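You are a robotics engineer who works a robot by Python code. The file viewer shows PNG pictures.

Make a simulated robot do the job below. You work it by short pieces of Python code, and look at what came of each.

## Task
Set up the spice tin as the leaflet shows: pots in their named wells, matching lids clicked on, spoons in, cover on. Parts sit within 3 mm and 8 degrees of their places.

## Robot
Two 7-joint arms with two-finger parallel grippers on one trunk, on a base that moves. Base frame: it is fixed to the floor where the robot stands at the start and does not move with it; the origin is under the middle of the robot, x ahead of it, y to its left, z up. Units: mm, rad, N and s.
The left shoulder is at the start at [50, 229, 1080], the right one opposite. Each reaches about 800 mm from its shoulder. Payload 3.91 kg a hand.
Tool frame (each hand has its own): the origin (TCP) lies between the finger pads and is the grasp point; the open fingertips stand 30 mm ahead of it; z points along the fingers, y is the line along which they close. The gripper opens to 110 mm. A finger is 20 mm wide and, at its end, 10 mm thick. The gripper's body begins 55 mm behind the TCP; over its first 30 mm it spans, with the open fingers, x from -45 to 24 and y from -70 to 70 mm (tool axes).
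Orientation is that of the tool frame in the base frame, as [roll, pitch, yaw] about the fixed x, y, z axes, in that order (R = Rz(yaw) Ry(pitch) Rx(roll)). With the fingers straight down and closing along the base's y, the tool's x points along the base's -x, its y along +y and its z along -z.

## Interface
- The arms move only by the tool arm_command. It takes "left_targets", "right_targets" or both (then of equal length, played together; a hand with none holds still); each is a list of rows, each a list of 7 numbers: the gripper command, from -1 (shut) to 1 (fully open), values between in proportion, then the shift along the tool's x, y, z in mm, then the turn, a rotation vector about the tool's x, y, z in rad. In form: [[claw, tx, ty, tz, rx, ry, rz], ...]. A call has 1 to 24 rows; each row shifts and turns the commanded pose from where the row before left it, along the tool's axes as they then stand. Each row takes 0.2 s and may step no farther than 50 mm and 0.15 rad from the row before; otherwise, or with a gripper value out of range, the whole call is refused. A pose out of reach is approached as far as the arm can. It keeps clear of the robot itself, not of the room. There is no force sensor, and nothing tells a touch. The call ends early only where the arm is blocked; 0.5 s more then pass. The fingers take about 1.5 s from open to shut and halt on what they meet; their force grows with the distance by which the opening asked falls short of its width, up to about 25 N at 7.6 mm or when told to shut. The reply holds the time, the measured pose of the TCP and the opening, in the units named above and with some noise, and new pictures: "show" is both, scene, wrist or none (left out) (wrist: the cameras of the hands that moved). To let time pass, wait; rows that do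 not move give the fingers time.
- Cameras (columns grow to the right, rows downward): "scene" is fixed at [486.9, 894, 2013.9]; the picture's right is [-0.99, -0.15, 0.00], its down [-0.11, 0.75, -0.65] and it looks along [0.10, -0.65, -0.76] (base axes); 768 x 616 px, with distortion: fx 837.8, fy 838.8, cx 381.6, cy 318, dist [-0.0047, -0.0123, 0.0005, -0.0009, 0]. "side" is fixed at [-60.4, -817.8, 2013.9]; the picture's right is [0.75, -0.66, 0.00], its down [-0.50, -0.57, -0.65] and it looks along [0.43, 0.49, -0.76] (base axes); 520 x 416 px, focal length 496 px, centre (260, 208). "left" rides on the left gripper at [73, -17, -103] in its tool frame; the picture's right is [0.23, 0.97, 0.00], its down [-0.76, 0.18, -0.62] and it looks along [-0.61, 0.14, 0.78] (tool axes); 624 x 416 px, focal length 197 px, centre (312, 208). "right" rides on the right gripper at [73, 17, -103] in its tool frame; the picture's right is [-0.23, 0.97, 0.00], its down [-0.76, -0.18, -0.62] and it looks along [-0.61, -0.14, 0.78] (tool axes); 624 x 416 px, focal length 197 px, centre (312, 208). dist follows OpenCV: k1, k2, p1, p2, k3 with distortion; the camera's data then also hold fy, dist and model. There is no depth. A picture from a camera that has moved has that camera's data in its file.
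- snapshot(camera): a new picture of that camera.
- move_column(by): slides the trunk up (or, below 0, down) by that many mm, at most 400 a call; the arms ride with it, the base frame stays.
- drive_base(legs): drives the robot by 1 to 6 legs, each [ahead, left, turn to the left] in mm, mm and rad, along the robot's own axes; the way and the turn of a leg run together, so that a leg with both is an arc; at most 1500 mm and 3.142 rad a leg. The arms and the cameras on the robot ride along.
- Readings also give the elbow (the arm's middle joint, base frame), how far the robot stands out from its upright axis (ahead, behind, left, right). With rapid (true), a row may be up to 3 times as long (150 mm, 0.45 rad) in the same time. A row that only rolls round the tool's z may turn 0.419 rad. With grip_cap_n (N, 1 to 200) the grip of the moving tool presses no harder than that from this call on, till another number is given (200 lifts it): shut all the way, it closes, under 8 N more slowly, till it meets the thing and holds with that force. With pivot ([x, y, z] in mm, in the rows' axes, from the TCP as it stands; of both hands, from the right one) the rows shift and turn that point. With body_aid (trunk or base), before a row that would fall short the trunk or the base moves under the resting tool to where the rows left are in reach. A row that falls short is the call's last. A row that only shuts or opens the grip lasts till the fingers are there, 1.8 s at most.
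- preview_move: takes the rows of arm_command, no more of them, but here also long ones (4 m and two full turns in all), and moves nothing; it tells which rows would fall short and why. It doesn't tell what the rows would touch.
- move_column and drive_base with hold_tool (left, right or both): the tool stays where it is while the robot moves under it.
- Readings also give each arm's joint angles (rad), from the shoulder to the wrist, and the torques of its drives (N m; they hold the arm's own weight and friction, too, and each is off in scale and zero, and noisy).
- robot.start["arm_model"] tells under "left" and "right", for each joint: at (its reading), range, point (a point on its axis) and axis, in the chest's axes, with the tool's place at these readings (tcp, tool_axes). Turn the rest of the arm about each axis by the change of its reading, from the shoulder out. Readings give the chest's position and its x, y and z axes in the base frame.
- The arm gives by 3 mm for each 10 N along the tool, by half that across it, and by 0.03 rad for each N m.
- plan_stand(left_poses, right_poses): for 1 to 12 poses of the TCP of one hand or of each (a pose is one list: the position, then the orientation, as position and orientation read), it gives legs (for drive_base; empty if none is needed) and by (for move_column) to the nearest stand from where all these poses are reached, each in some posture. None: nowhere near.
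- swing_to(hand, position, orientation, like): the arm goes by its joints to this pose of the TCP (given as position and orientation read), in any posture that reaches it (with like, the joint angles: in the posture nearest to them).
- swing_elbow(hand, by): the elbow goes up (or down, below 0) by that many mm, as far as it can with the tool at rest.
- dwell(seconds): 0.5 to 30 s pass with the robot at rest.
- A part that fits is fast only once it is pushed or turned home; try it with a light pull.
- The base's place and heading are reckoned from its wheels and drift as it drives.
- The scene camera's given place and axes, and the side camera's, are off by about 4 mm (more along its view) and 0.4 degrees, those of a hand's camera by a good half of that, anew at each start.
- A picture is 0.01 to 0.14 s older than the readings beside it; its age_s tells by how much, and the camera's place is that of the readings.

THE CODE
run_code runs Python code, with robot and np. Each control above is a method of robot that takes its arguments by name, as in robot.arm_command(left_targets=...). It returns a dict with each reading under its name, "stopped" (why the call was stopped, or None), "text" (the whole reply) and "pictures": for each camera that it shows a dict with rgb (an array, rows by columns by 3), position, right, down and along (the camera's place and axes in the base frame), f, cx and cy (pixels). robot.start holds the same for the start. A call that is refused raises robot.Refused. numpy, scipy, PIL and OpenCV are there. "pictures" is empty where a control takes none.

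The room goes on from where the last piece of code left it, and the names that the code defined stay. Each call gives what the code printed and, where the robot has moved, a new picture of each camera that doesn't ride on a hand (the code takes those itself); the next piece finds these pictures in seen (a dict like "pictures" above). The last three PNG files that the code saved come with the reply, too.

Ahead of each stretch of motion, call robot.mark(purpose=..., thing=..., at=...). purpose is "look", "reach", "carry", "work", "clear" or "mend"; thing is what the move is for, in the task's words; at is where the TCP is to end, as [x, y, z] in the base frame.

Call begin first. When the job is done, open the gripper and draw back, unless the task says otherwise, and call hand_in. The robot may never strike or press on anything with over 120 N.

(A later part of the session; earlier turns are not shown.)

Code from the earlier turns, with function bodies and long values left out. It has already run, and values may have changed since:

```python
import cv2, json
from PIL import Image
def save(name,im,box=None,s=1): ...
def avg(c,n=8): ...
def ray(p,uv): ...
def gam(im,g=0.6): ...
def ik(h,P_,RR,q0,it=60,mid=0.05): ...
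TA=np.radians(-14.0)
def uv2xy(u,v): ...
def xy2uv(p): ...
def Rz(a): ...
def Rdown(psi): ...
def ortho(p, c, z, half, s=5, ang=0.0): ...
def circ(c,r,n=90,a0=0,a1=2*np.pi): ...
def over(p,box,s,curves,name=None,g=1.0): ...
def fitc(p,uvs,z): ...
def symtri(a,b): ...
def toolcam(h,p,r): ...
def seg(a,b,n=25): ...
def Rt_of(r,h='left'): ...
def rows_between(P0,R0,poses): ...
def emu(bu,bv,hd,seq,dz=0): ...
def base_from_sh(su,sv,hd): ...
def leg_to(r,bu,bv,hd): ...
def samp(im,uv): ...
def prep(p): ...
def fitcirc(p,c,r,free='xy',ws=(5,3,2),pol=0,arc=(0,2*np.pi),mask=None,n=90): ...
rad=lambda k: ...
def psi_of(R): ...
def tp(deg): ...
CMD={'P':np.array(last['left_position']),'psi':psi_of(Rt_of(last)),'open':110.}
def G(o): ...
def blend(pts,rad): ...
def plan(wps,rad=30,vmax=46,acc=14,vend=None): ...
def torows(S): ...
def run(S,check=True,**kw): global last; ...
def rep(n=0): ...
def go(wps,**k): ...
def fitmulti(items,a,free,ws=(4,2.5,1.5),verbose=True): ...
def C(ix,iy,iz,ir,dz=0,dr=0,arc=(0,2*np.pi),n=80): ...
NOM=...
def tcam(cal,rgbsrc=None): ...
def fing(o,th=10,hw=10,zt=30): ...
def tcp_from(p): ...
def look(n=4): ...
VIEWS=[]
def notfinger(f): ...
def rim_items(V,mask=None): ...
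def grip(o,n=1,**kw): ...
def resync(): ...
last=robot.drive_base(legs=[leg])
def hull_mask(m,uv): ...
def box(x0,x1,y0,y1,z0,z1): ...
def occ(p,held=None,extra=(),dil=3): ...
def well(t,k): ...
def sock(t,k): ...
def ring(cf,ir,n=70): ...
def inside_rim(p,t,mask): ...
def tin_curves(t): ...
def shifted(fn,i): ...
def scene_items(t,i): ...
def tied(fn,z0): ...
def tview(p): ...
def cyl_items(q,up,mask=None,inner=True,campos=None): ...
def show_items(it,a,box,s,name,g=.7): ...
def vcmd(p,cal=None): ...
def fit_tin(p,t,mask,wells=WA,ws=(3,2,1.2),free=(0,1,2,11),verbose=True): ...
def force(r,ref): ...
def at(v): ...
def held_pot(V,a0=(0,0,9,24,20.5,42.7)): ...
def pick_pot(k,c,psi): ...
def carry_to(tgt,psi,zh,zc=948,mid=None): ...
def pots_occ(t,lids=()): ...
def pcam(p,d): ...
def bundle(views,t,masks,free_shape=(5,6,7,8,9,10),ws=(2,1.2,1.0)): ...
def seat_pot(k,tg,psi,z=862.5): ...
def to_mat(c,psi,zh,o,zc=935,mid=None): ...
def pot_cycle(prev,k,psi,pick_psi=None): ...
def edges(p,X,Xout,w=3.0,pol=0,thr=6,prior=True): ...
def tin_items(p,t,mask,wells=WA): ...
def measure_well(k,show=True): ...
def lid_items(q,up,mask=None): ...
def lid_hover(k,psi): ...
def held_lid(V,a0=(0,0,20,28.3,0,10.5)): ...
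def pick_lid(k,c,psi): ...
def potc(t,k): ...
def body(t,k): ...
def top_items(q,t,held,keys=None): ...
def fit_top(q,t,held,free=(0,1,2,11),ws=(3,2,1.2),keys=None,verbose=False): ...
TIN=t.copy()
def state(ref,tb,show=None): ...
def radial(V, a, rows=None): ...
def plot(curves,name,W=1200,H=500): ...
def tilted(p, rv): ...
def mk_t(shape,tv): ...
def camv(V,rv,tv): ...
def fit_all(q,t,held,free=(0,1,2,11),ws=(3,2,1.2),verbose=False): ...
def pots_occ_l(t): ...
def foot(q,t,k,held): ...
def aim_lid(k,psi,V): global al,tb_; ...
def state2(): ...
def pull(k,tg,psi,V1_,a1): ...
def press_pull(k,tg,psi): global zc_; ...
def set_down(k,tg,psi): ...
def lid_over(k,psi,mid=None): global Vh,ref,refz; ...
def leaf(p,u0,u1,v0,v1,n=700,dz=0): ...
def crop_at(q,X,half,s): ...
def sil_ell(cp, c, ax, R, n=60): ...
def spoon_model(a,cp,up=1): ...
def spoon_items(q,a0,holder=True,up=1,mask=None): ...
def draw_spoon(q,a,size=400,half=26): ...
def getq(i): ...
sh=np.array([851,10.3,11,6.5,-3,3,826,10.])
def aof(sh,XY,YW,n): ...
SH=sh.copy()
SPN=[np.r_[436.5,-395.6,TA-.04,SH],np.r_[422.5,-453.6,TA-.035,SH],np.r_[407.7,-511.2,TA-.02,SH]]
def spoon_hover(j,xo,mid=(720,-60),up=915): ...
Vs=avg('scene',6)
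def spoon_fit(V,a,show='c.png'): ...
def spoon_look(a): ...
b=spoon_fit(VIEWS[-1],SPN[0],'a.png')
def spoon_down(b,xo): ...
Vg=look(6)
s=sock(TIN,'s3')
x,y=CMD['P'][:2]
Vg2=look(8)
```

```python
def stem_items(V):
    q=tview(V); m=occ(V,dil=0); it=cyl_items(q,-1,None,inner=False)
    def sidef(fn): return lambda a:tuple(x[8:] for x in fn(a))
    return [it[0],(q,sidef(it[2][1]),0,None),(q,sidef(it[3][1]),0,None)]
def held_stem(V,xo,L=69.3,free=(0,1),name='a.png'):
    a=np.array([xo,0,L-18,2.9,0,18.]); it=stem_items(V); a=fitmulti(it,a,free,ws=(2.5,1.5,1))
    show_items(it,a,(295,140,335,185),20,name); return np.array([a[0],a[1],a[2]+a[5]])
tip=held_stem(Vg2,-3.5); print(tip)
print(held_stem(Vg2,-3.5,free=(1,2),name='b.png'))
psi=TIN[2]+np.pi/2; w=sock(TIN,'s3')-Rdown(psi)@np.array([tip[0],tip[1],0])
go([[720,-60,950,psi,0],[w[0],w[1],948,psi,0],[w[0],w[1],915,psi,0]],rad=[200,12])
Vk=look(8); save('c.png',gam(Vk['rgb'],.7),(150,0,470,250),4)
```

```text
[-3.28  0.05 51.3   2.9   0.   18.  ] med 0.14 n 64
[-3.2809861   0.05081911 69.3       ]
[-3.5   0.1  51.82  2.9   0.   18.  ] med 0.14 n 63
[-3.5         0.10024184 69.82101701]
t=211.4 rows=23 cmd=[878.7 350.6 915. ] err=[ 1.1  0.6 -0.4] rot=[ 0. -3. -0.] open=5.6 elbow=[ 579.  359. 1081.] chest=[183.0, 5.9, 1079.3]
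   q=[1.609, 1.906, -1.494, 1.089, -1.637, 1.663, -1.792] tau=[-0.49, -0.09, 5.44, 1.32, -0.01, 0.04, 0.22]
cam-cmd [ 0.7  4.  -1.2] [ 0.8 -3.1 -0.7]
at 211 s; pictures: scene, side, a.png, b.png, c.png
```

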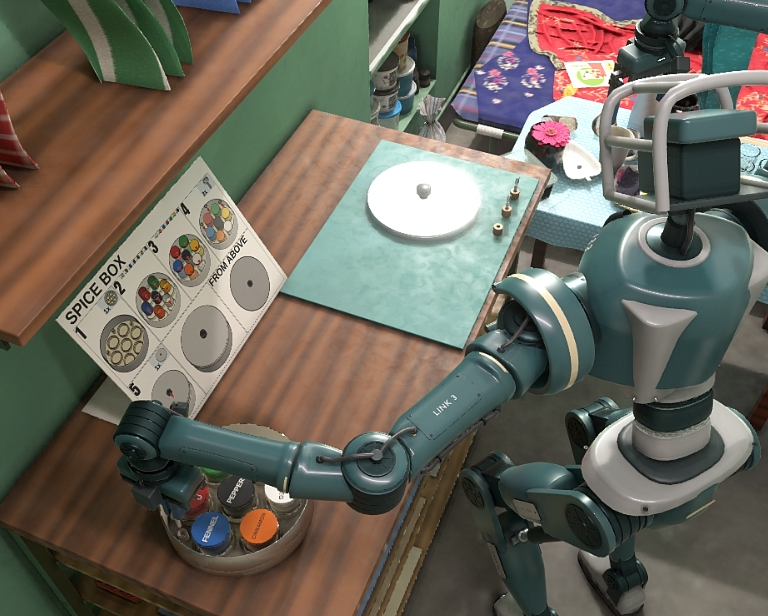

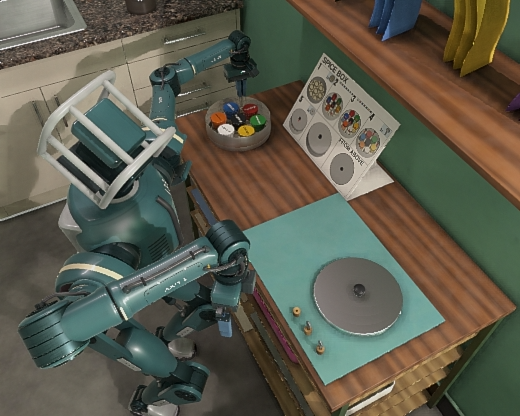

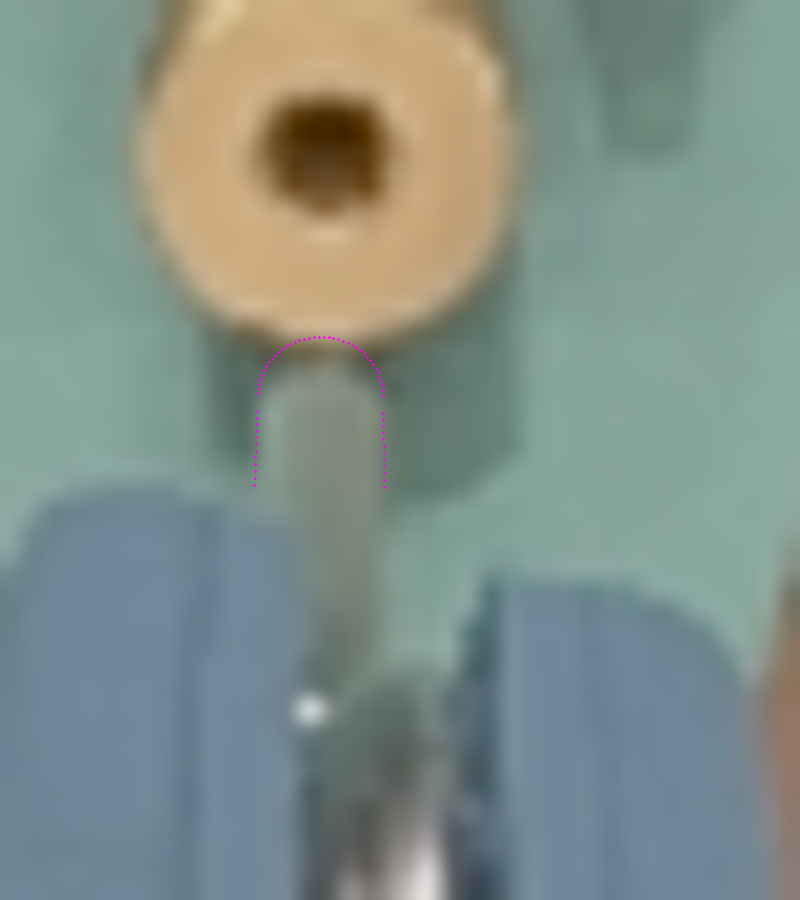

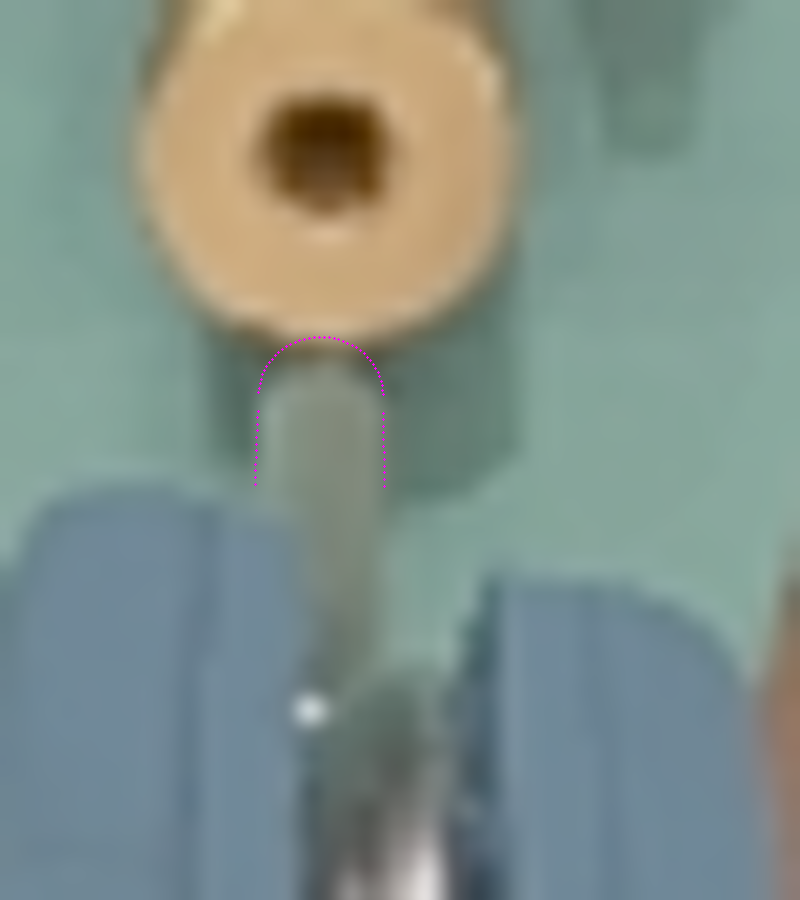

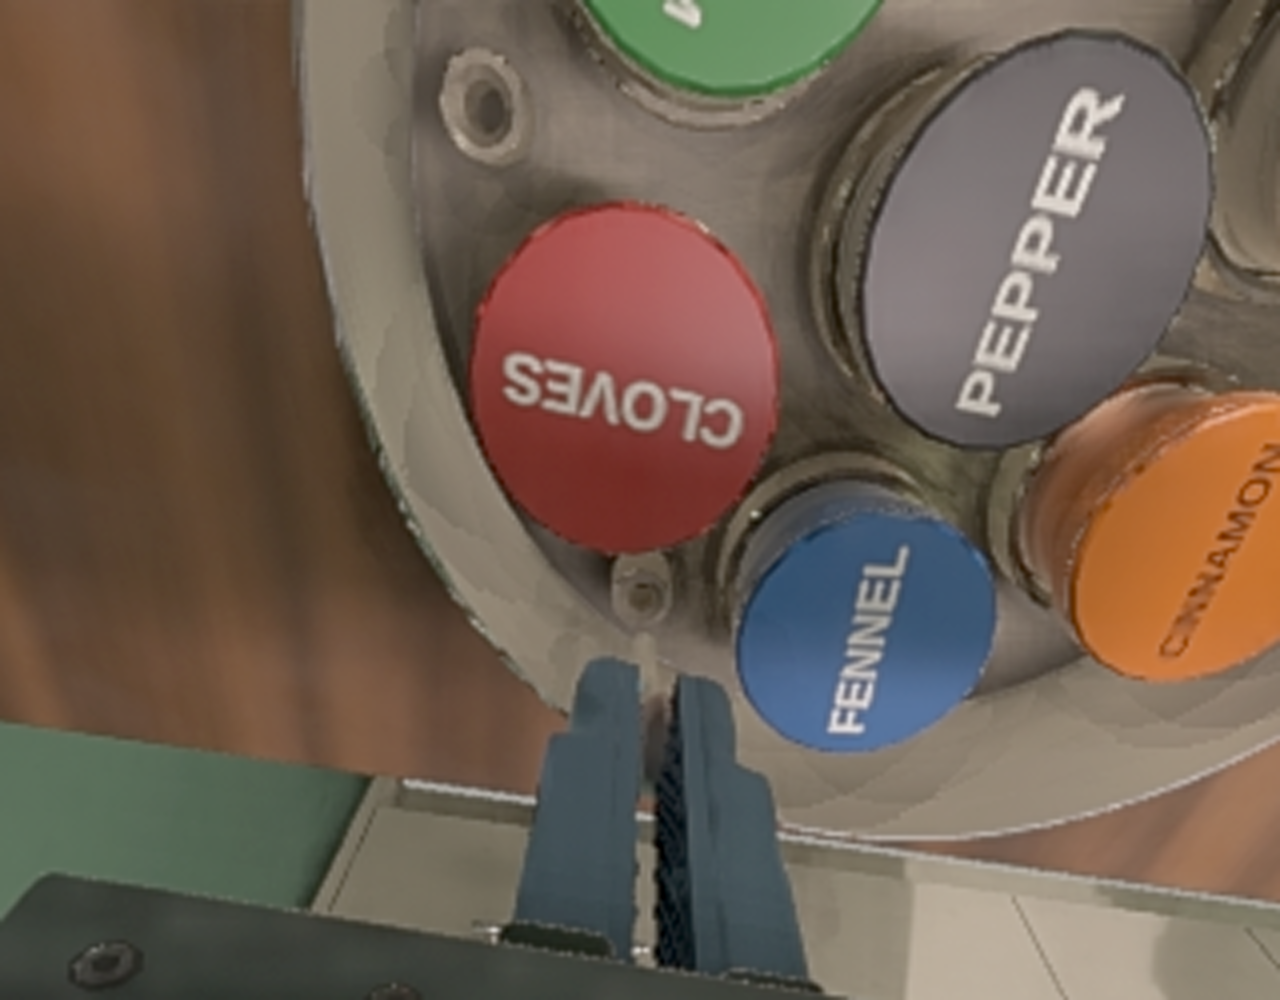

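```python
HS=(4,15,70)
def aim_sock(V,k,tip,name='a.png'):
    q=vcmd(V); t,its=fit_all(q,TIN,HS,free=(0,1),ws=(5,3)); t,its=fit_all(q,t,HS,free=(0,1,11),ws=(2.5,1.5,1.2),verbose=True)
    s=sock(t,k); m=inside_rim(q,t,occ(q,None,pots_occ_l(t)+[np.vstack([circ(CMD['P']+Rdown(V['psi'])@[tip[0],tip[1],z],3,12) for z in (30,68)])],dil=1))
    cp=q['position']; d=np.arctan2(cp[1]-s[1],cp[0]-s[0])
    it=[(q,C(0,1,2,3,arc=(d+1.2,d+2*np.pi-1.2),n=40),0,m)]
    try: f=fitmulti(it,[s[0],s[1],s[2]+1,7.9],[0,1],ws=(1.8,1.2))
    except Exception as e: f=np.r_[s,7.9]
    R=Rdown(V['psi']); print('tin',t[:4].round(2),'lattice socket in tool',(R.T@(s-V['cmd'])).round(1),'direct',(R.T@(f[:3]-V['cmd'])).round(1),'tip',tip.round(1))
    Image.fromarray(np.hstack([over(q,(280,120,340,185),12,[(circ(s+[0,0,1],7.9,30),(255,0,255)),(circ(s-[0,0,2],3.6,16),(255,0,255)),(circ(f[:3],7.9,30),(0,255,255))],g=.6),over(q,(280,120,340,185),12,[],g=.6)])).save(name)
    return t,s,f[:3]
t,s,f=aim_sock(Vk,'s3',tip)
q=vcmd(Vk); show_items(fit_all(q,t,HS,free=(0,1),ws=(1,))[1],t,(150,0,470,250),4,'b.png')
```

```text
[808.09 287.81  -0.31 814.42  71.88  27.61 862.42 115.3   97.2  819.82   5.61   0.58] med 0.4 n 296
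[880.4  353.51 821.4    7.9 ] med 0.12 n 32
tin [808.09 287.81  -0.31 815.  ] lattice socket in tool [-2.9 -0.4 94.6] direct [-3.3 -0.8 93.6] tip [-3.3  0.1 69.3]
at 211 s; pictures: a.png, b.png
```

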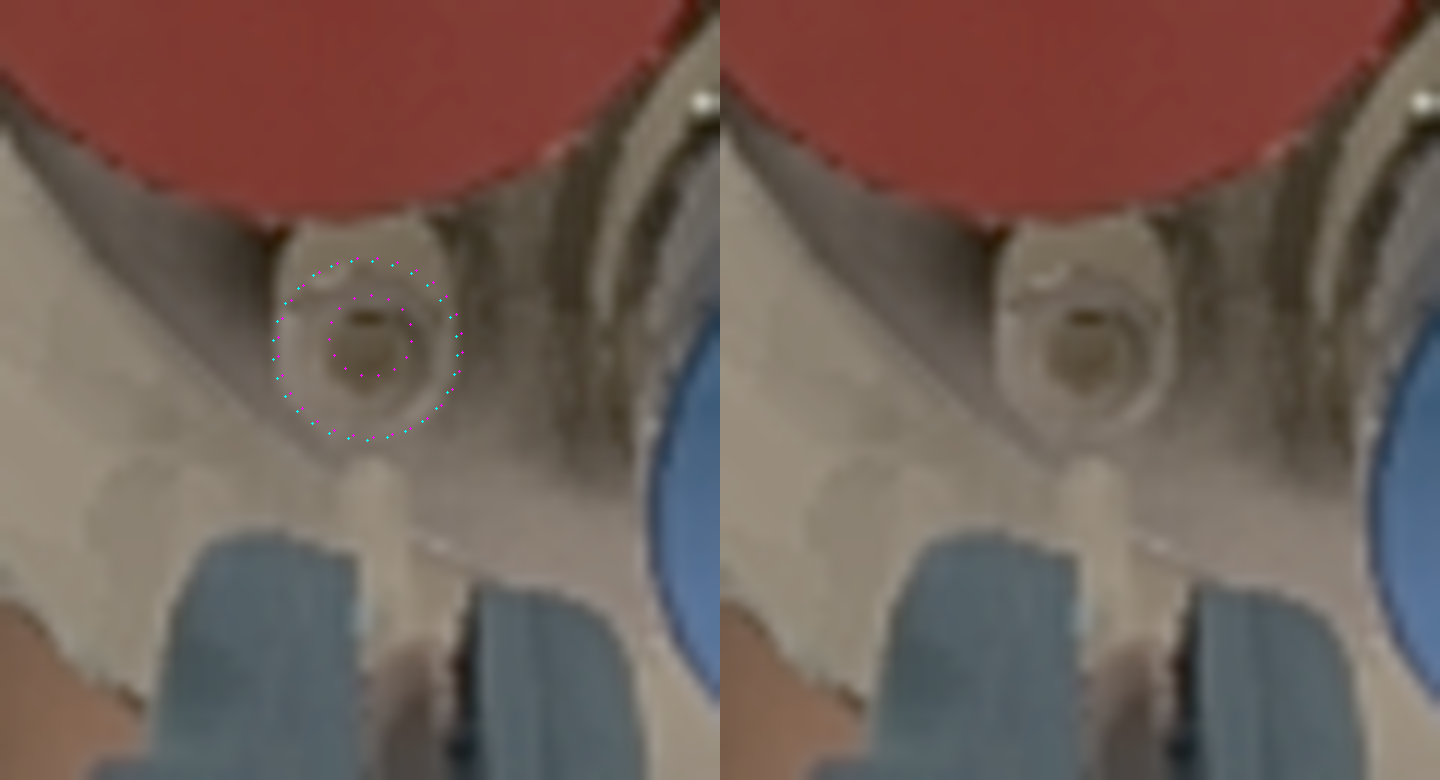

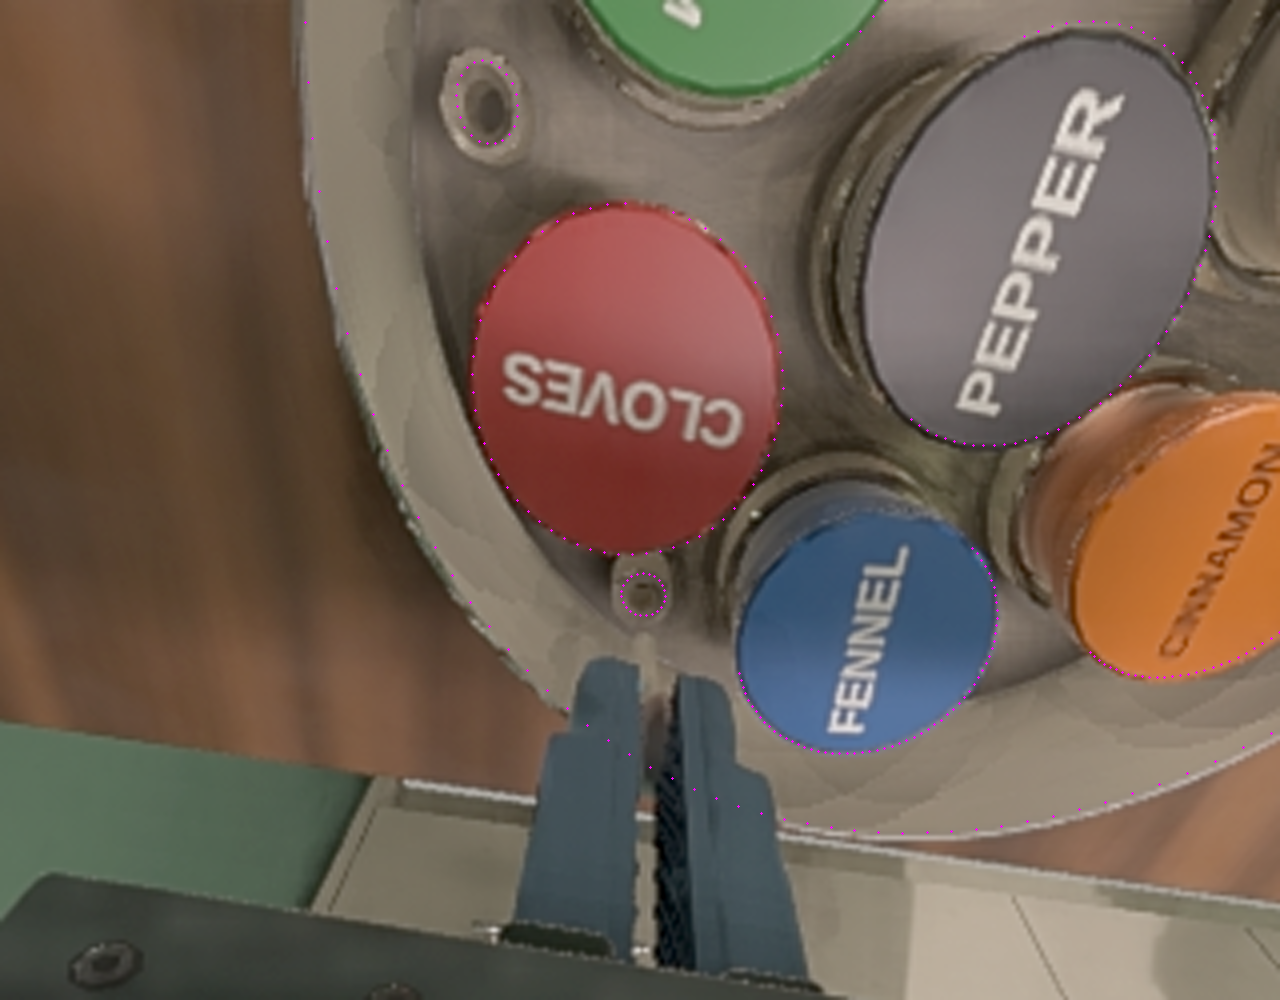

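```python
def tg_from(f,tip): return f-Rdown(CMD['psi'])@np.array([tip[0],tip[1],0])
tip=np.array([-3.6,.1,69.3]); tg=tg_from(f,tip); ref=last
go([[tg[0],tg[1],894,psi,0]],acc=10)
Vk2=look(8); t,s,f=aim_sock(Vk2,'s3',tip); print(force(last,ref))
tg=tg_from((f+s)/2,tip); print('delta',(tg-CMD['P']).round(1))
if np.linalg.norm((tg-CMD['P'])[:2])<2:
    run([[tg[0],tg[1],z,psi,0] for z in (891,887,882,877,874)])
    print('force',force(last,ref)); Vk3=look(8)
    Image.fromarray(np.hstack([cv2.resize(gam(V['rgb'],.6)[130:215,275:345],None,fx=11,fy=11,interpolation=cv2.INTER_CUBIC) for V in [Vk2,Vk3]])).save('b.png')
```

```text
t=212.5 rows=3 cmd=[879.4 350.1 894. ] err=[ 2.3 -0.6  0.9] rot=[-2. -2. -0.] open=5.6 elbow=[ 580.  355. 1072.] chest=[183.0, 5.8, 1078.8]
   q=[1.648, 1.904, -1.58, 1.087, -1.621, 1.613, -1.789] tau=[-0.59, -1.61, 5.09, 0.69, -0.07, 0.06, 0.15]
cam-cmd [2.1 1.3 0.7] [-2.7 -2.4 -0.1]
[807.89 289.94  -0.31 814.42  71.88  27.61 862.42 115.3   97.2  819.82   5.61   0.41] med 0.4 n 280
[879.75 354.02 821.23   7.9 ] med 0.16 n 15
tin [807.89 289.94  -0.31 814.83] lattice socket in tool [-5.2  1.3 73.8] direct [-3.9  0.9 72.8] tip [-3.6  0.1 69.3]
[-1.68 -2.45  1.05  0.42 -0.36]
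delta [ -0.7   1.2 -73.3]
t=213.9 rows=5 cmd=[878.7 351.3 874. ] err=[ 2.1 -0.5 -0.1] rot=[ 0. -3. -0.] open=5.6 elbow=[ 580.  355. 1075.] chest=[182.9, 5.8, 1078.8]
   q=[1.644, 1.908, -1.653, 1.086, -1.587, 1.545, -1.792] tau=[-0.49, -1.1, 5.06, 0.57, 0.02, -0.07, 0.15]
force [-1.23 -2.77  1.85  0.44 -0.13]
cam-cmd [ 1.8  2.9 -0.6] [-1.1 -3.  -0.2]
at 214 s; pictures: scene, side, a.png, b.png
```

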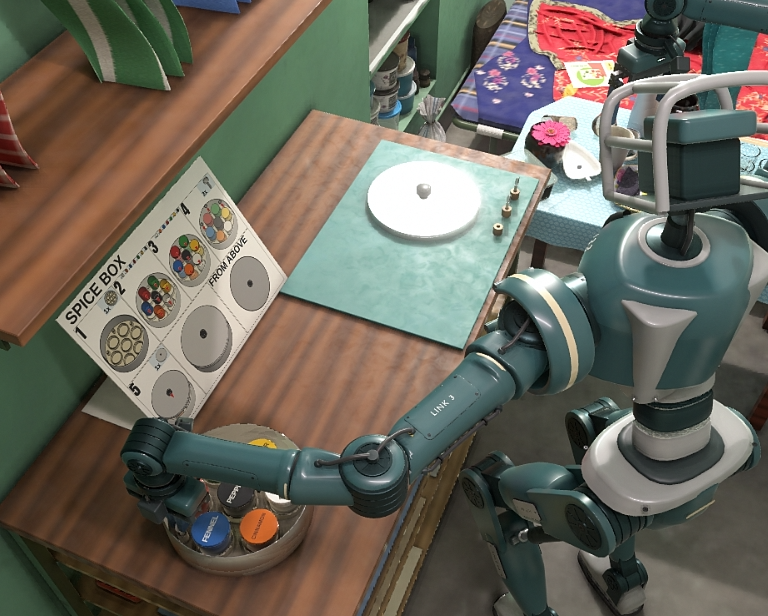

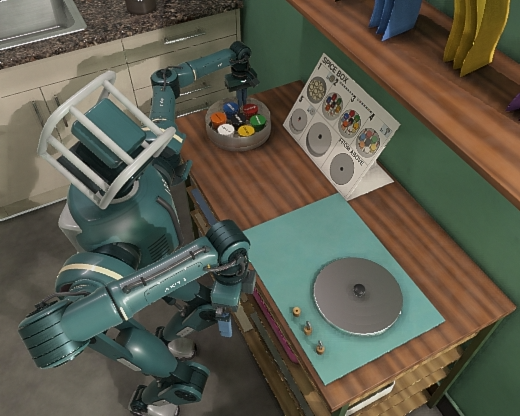

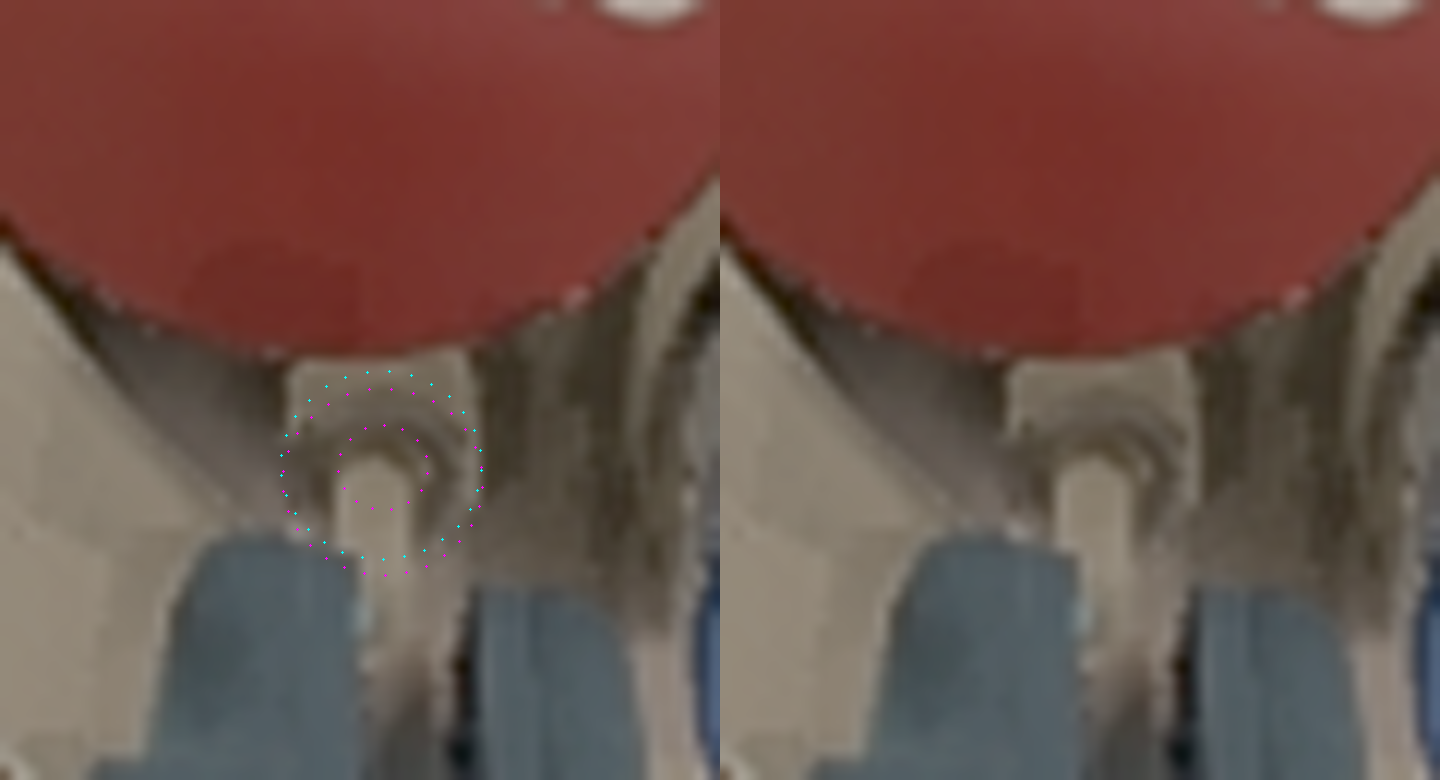

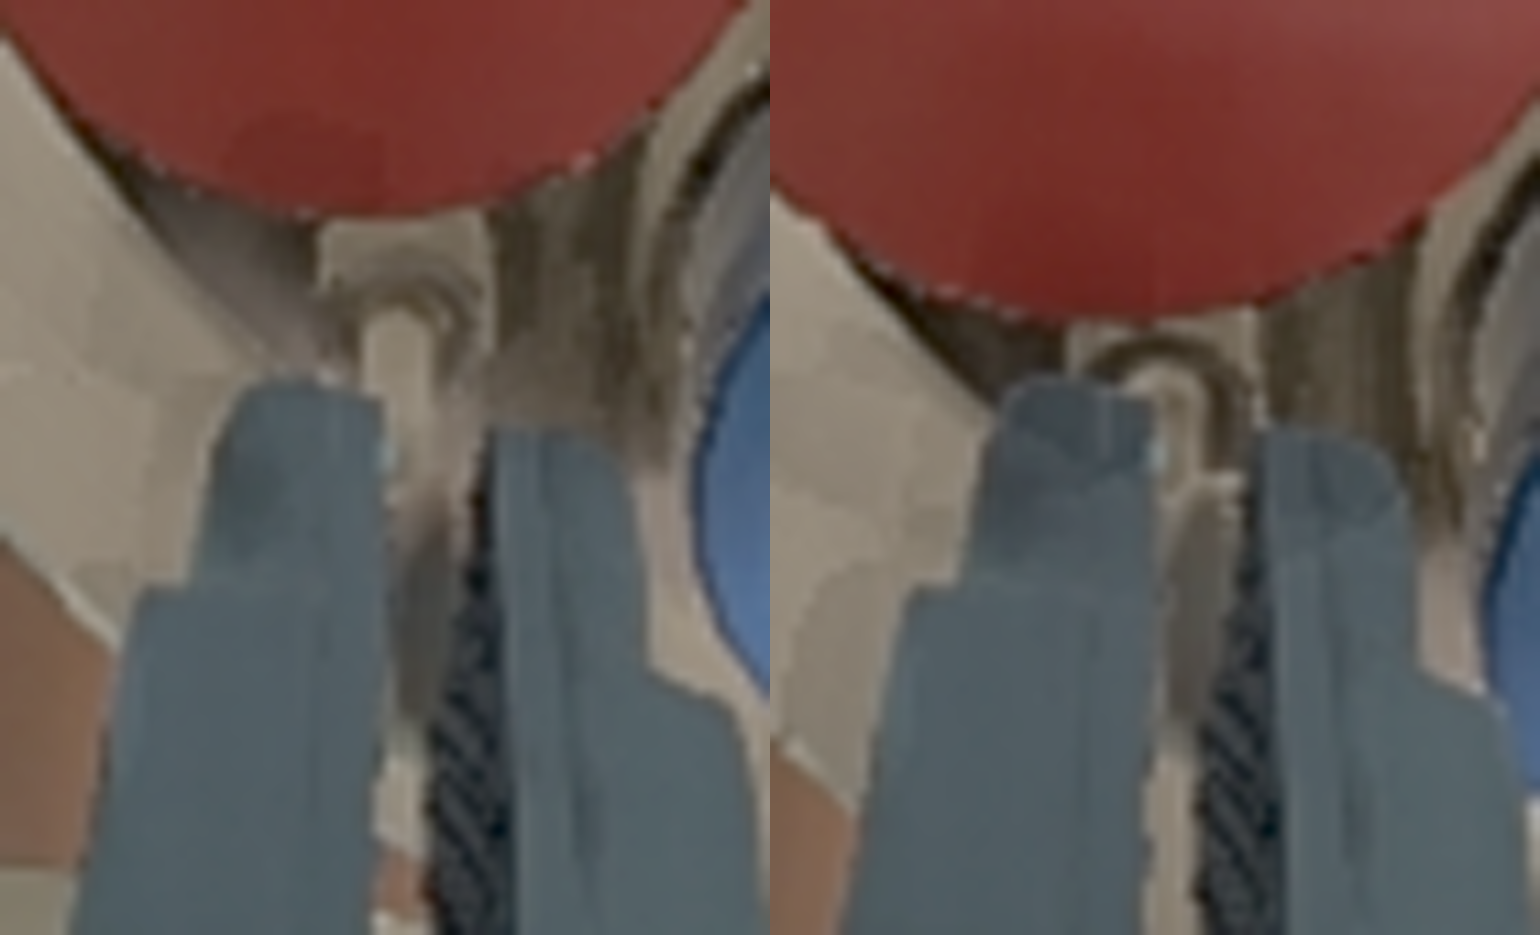

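```python
ref=last
x,y=CMD['P'][:2]
robot.mark(purpose='carry',thing='spoon 1',at=at([x,y,872]))
run([[x,y,872,CMD['psi'],0]])
print(force(last,ref))
V=look(6); save('a.png',V['rgb'],(230,80,400,240),5)
```

```text
t=214.3 rows=1 cmd=[878.7 351.3 872. ] err=[ 2.1 -0.5  1.6] rot=[ 1. -5. -0.] open=5.6 elbow=[ 580.  355. 1075.] chest=[182.8, 5.7, 1078.9]
   q=[1.644, 1.908, -1.655, 1.086, -1.587, 1.543, -1.792] tau=[-0.76, -1.29, 4.54, 0.82, 0.03, 0.02, 0.18]
[-0.29  0.74  1.62 -0.07 -0.1 ]
cam-cmd [1.8 2.9 1.1] [-0.4 -4.2  0.1]
at 214 s; pictures: scene, side, a.png
```

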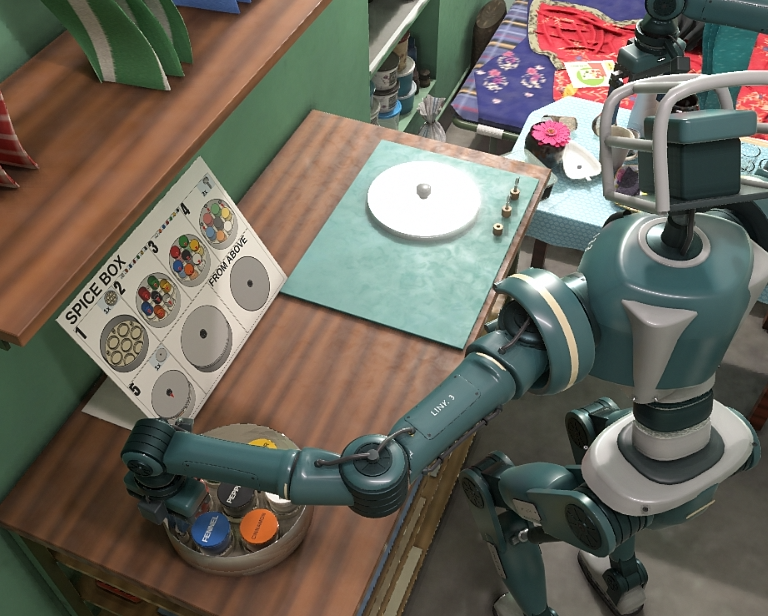

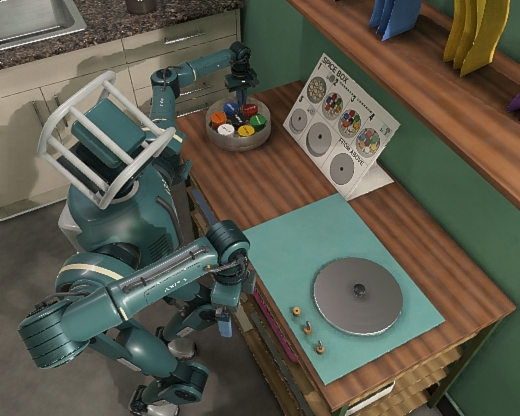

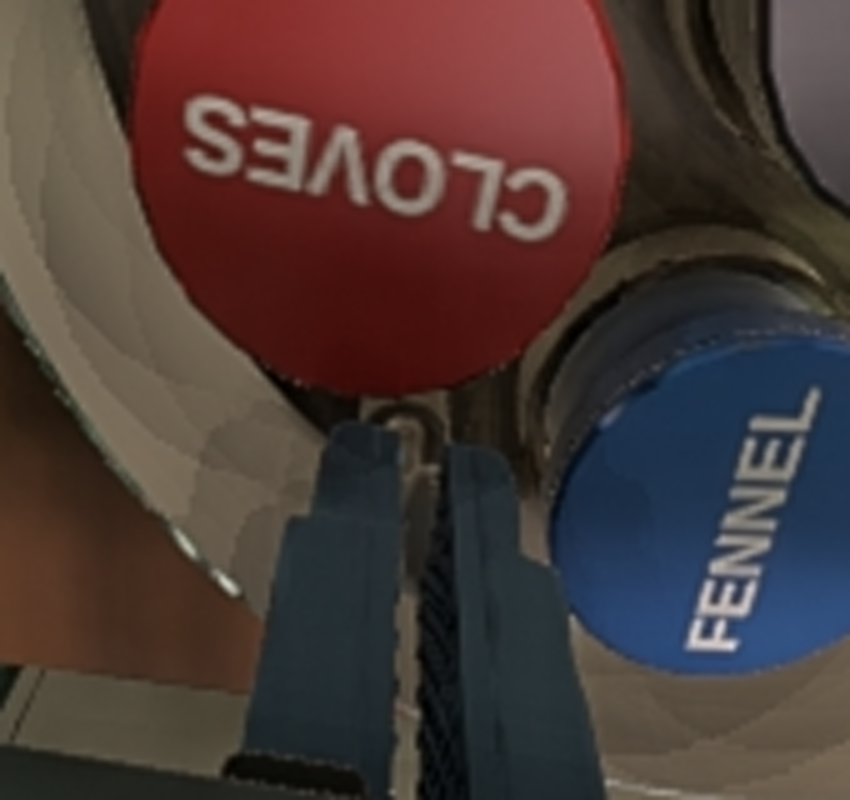

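```python
x,y=CMD['P'][:2]; psi=CMD['psi']
robot.mark(purpose='clear',thing='spoon 1',at=at([x,y,905]))
run([[x,y,873.3,psi,11],[x,y,873.3,psi,11]],check=False)
print(force(last,ref))
go([[x,y,890,psi,11],[x,y,905,psi,14]],rad=3,acc=10)
V=look(8); save('a.png',V['rgb'],(230,80,400,240),5)
```

```text
t=215.0 rows=2 cmd=[878.7 351.3 873.3] err=[ 2.1 -0.5  0.2] rot=[ 1. -5. -0.] open=10.4 elbow=[ 580.  356. 1070.] chest=[183.0, 5.8, 1078.8]
   q=[1.642, 1.908, -1.653, 1.087, -1.587, 1.543, -1.791] tau=[-0.2, -0.95, 5.35, 0.58, -0.06, 0.04, 0.17]
[ 0.44  0.39 -1.59 -0.04 -0.04]
t=216.6 rows=4 cmd=[878.7 351.3 905. ] err=[0.6 1.1 1.3] rot=[ 1. -5. -0.] open=13.8 elbow=[ 576.  356. 1076.] chest=[183.0, 5.8, 1078.8]
   q=[1.613, 1.906, -1.524, 1.087, -1.625, 1.635, -1.792] tau=[-0.71, -0.14, 5.41, 1.33, -0.13, 0.07, 0.23]
cam-cmd [1.5 2.4 1.1] [ 1.4 -4.6  1.1]
at 217 s; pictures: scene, side, a.png
```

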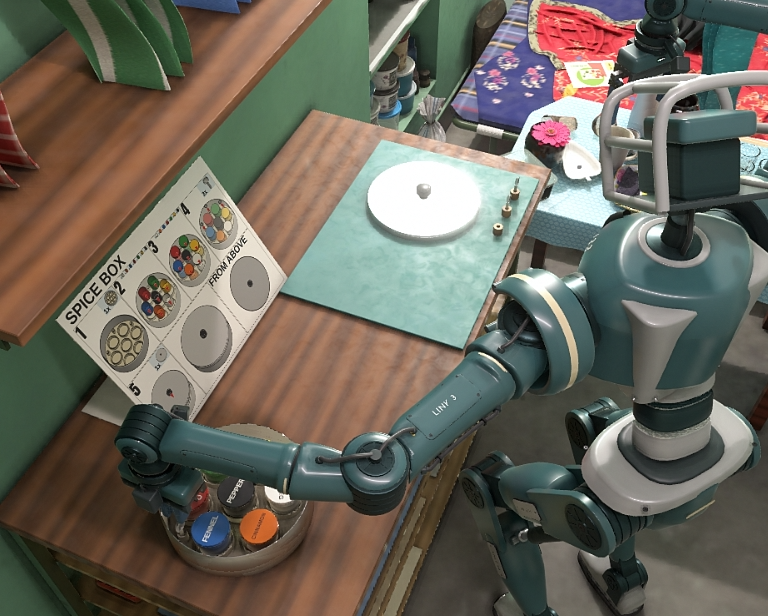

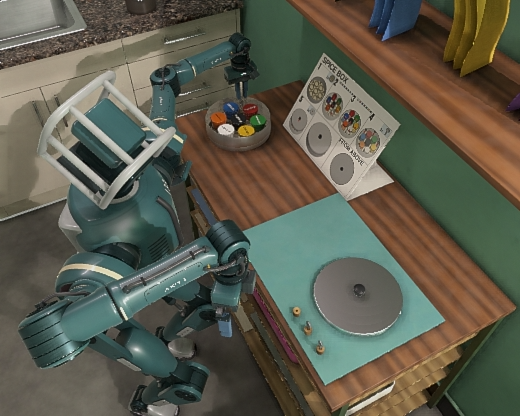

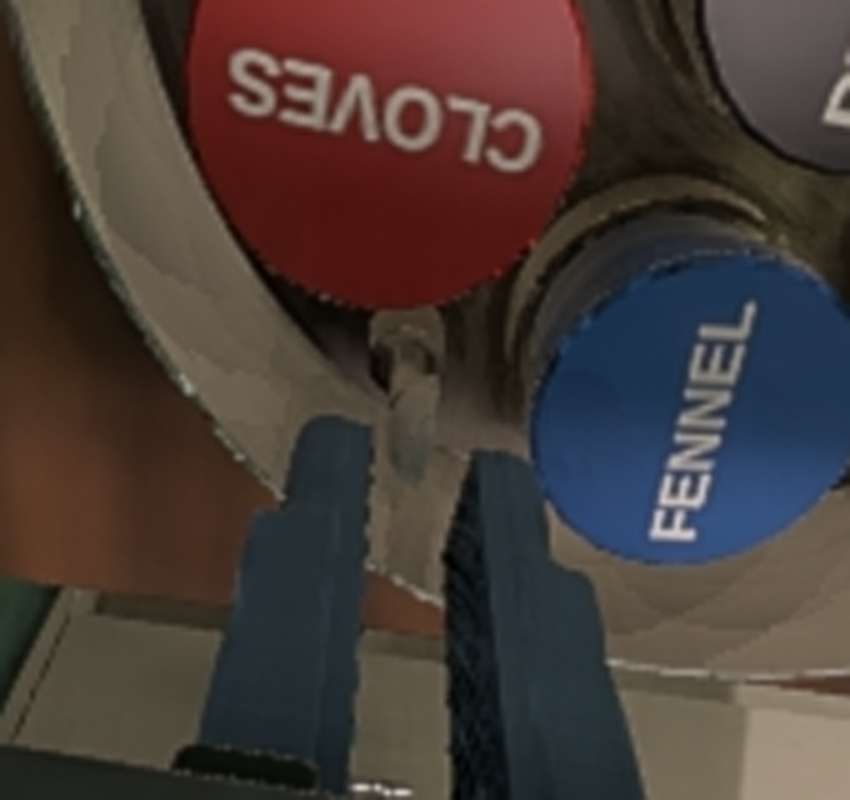

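```python
V=look(12); q=vcmd(V); t,its=fit_all(q,TIN,HS,free=(0,1),ws=(5,3,2))
s=sock(t,'s3'); print(t[:3],s)
a=SPN[0].copy(); a[:2]=s[:2]; a[2]=TIN[2]; a[3]=847.2; a[9]=820.8; a[10]=7.9
im=draw_spoon(q,a,700,30)
b=fitmulti(spoon_items(q,a,False,mask=occ(V,dil=1)),a,[0,1],ws=(3,2,1.3)); print(b[:4]-a[:4])
raw=crop_at(q,np.r_[a[:2],a[3]-8],30*197/((np.r_[a[:2],a[3]-8]-q['position'])@q['along']),10)[0]
Image.fromarray(np.hstack([im,cv2.resize(gam(raw,.7) if False else raw,(700,700))])).save('a.png')
```

```text
cam-cmd [1.5 2.4 1.1] [ 1.4 -4.6  1.1]
[807.51115237 288.93194909  -0.308     ] [879.34286628 354.41511392 819.82259326]
[878.47 354.92  -0.31 847.2   10.    11.25   7.    -3.5    3.   820.8    7.9 ] med 0.47 n 39
[-0.87662352  0.50252136  0.          0.        ]
at 217 s; pictures: a.png
```

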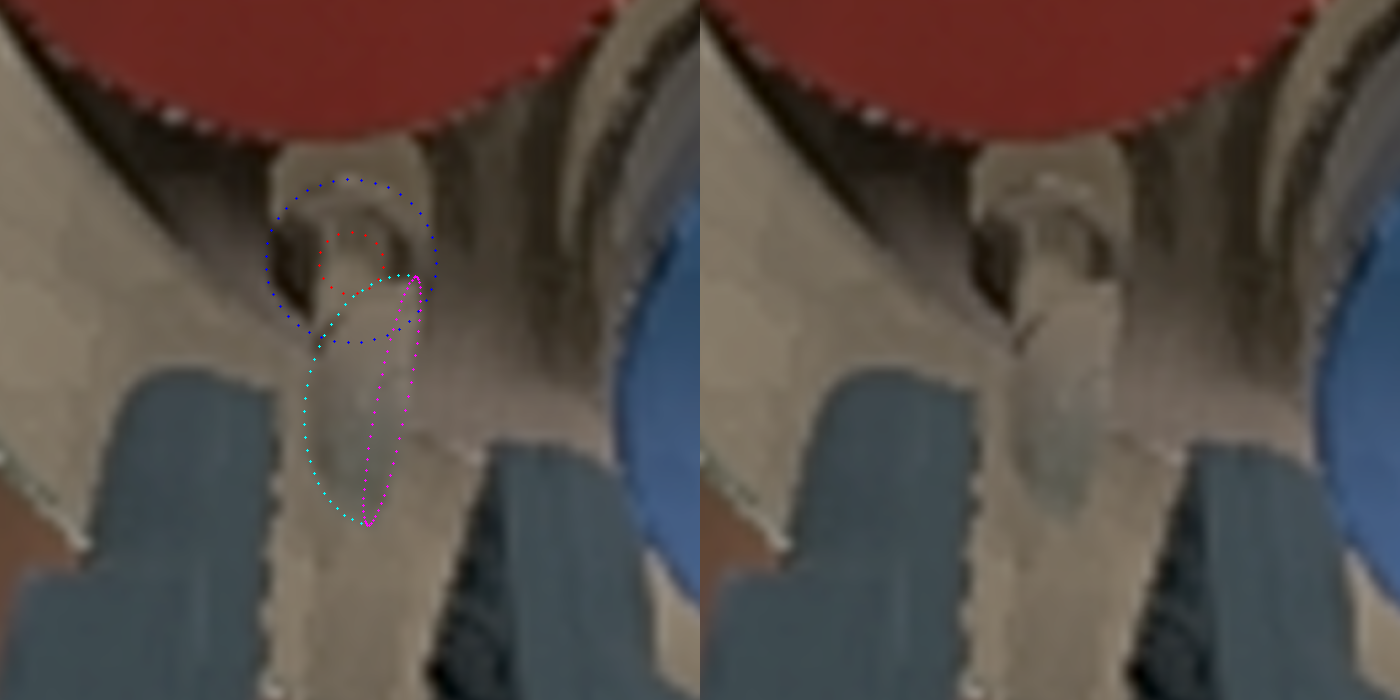

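```python
b=spoon_hover(1,0)
print(b[:4], SPN[1][:4])
```

```text
t=222.0 rows=24 cmd=[ 422.5 -453.6  905. ] err=[ 3.  -2.1 -0.4] rot=[-1.  2.  5.] open=28.6 elbow=[ 532. -175. 1094.] chest=[184.2, 4.5, 1081.3]
   q=[1.602, -0.15, -1.576, 0.935, -1.538, 1.58, 0.147] tau=[15.58, 0.69, 4.9, 0.69, -0.11, -0.03, 0.22]
cam-cmd [ 3.7  1.4 -0.3] [-3.3  1.4  4.4]
[ 419.96 -452.63   -0.28  851.23   10.     11.25    7.     -3.5     3.    825.47    9.95] med 0.31 n 73
bowl alone [-0.57  0.23] in tool [-0.2  2.7 53.8]
[ 419.95673974 -452.62657801   -0.2793461   851.22990366] [ 422.5        -453.6          -0.2793461   851.22990366]
at 222 s; pictures: scene, side, c.png
```

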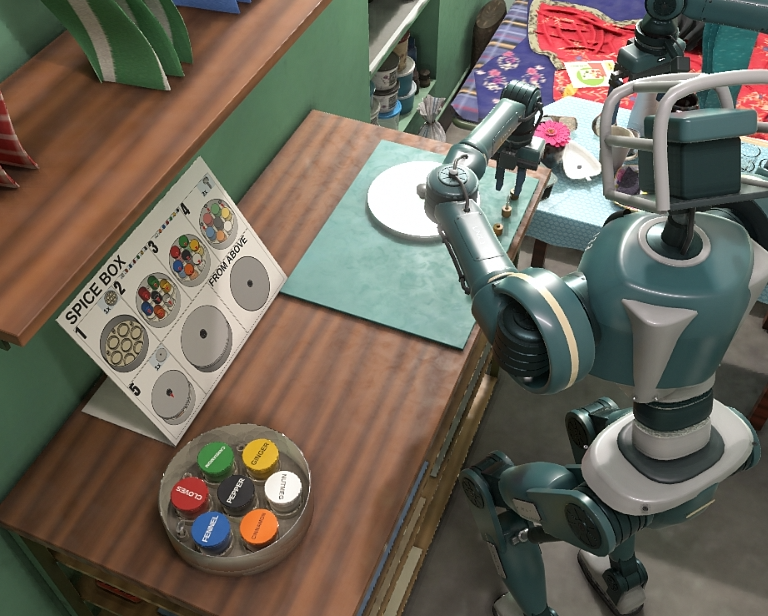

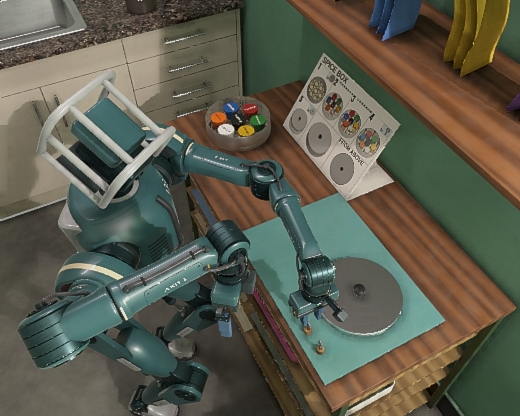

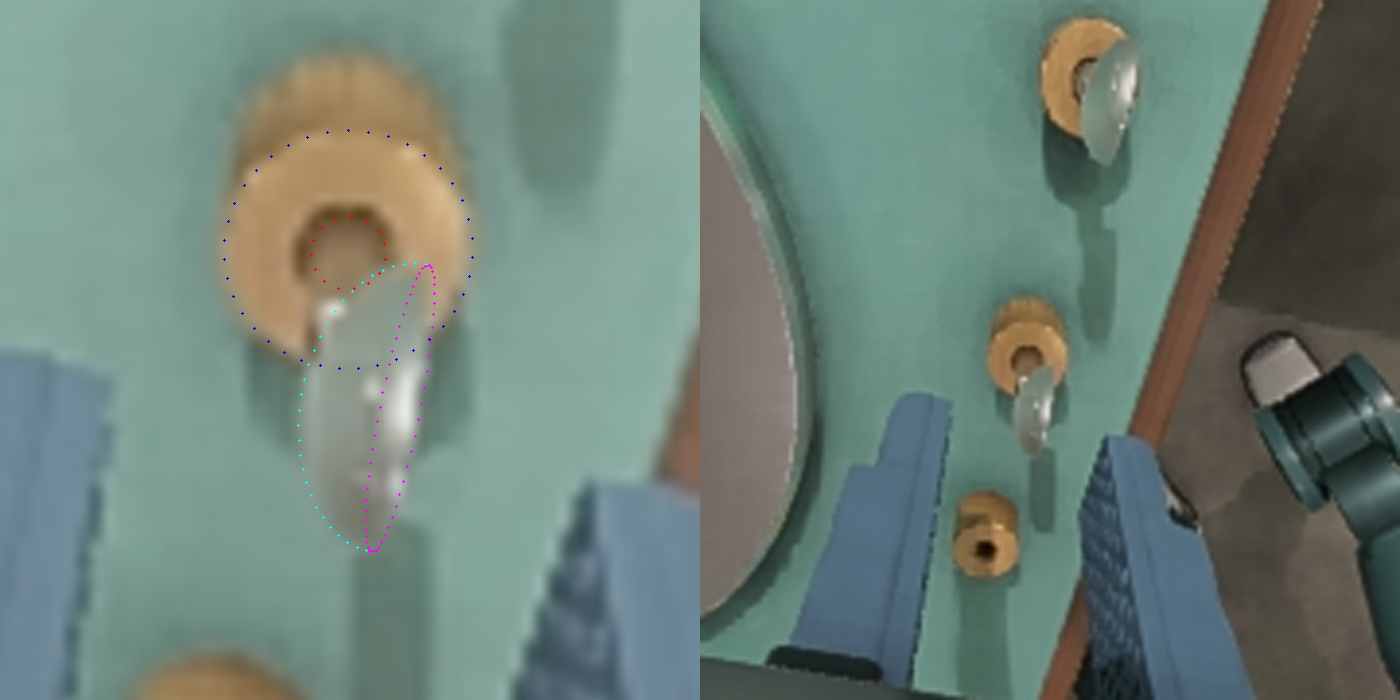

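```python
b2=spoon_down(b,0)
```

```text
t=223.3 rows=3 cmd=[ 420.1 -452.7  877.5] err=[ 1.9  0.4 -0.4] rot=[-1.  2.  5.] open=17.7 elbow=[ 532. -171. 1078.] chest=[184.2, 4.5, 1081.3]
   q=[1.557, -0.145, -1.604, 0.955, -1.562, 1.534, 0.162] tau=[15.19, 0.28, 4.8, 0.27, -0.13, -0.01, 0.13]
cam-cmd [ 2.8  1.7 -1. ] [-6.6  1.6  4.1]
[ 420.56 -454.02   -0.28  851.23   10.     11.25    7.     -3.5     3.    825.47    9.95] med 0.4 n 61
bowl alone [ 0.29 -0.01] in tool [ 1.2 -0.9 26.3]
at 223 s; pictures: scene, side, b.png
```

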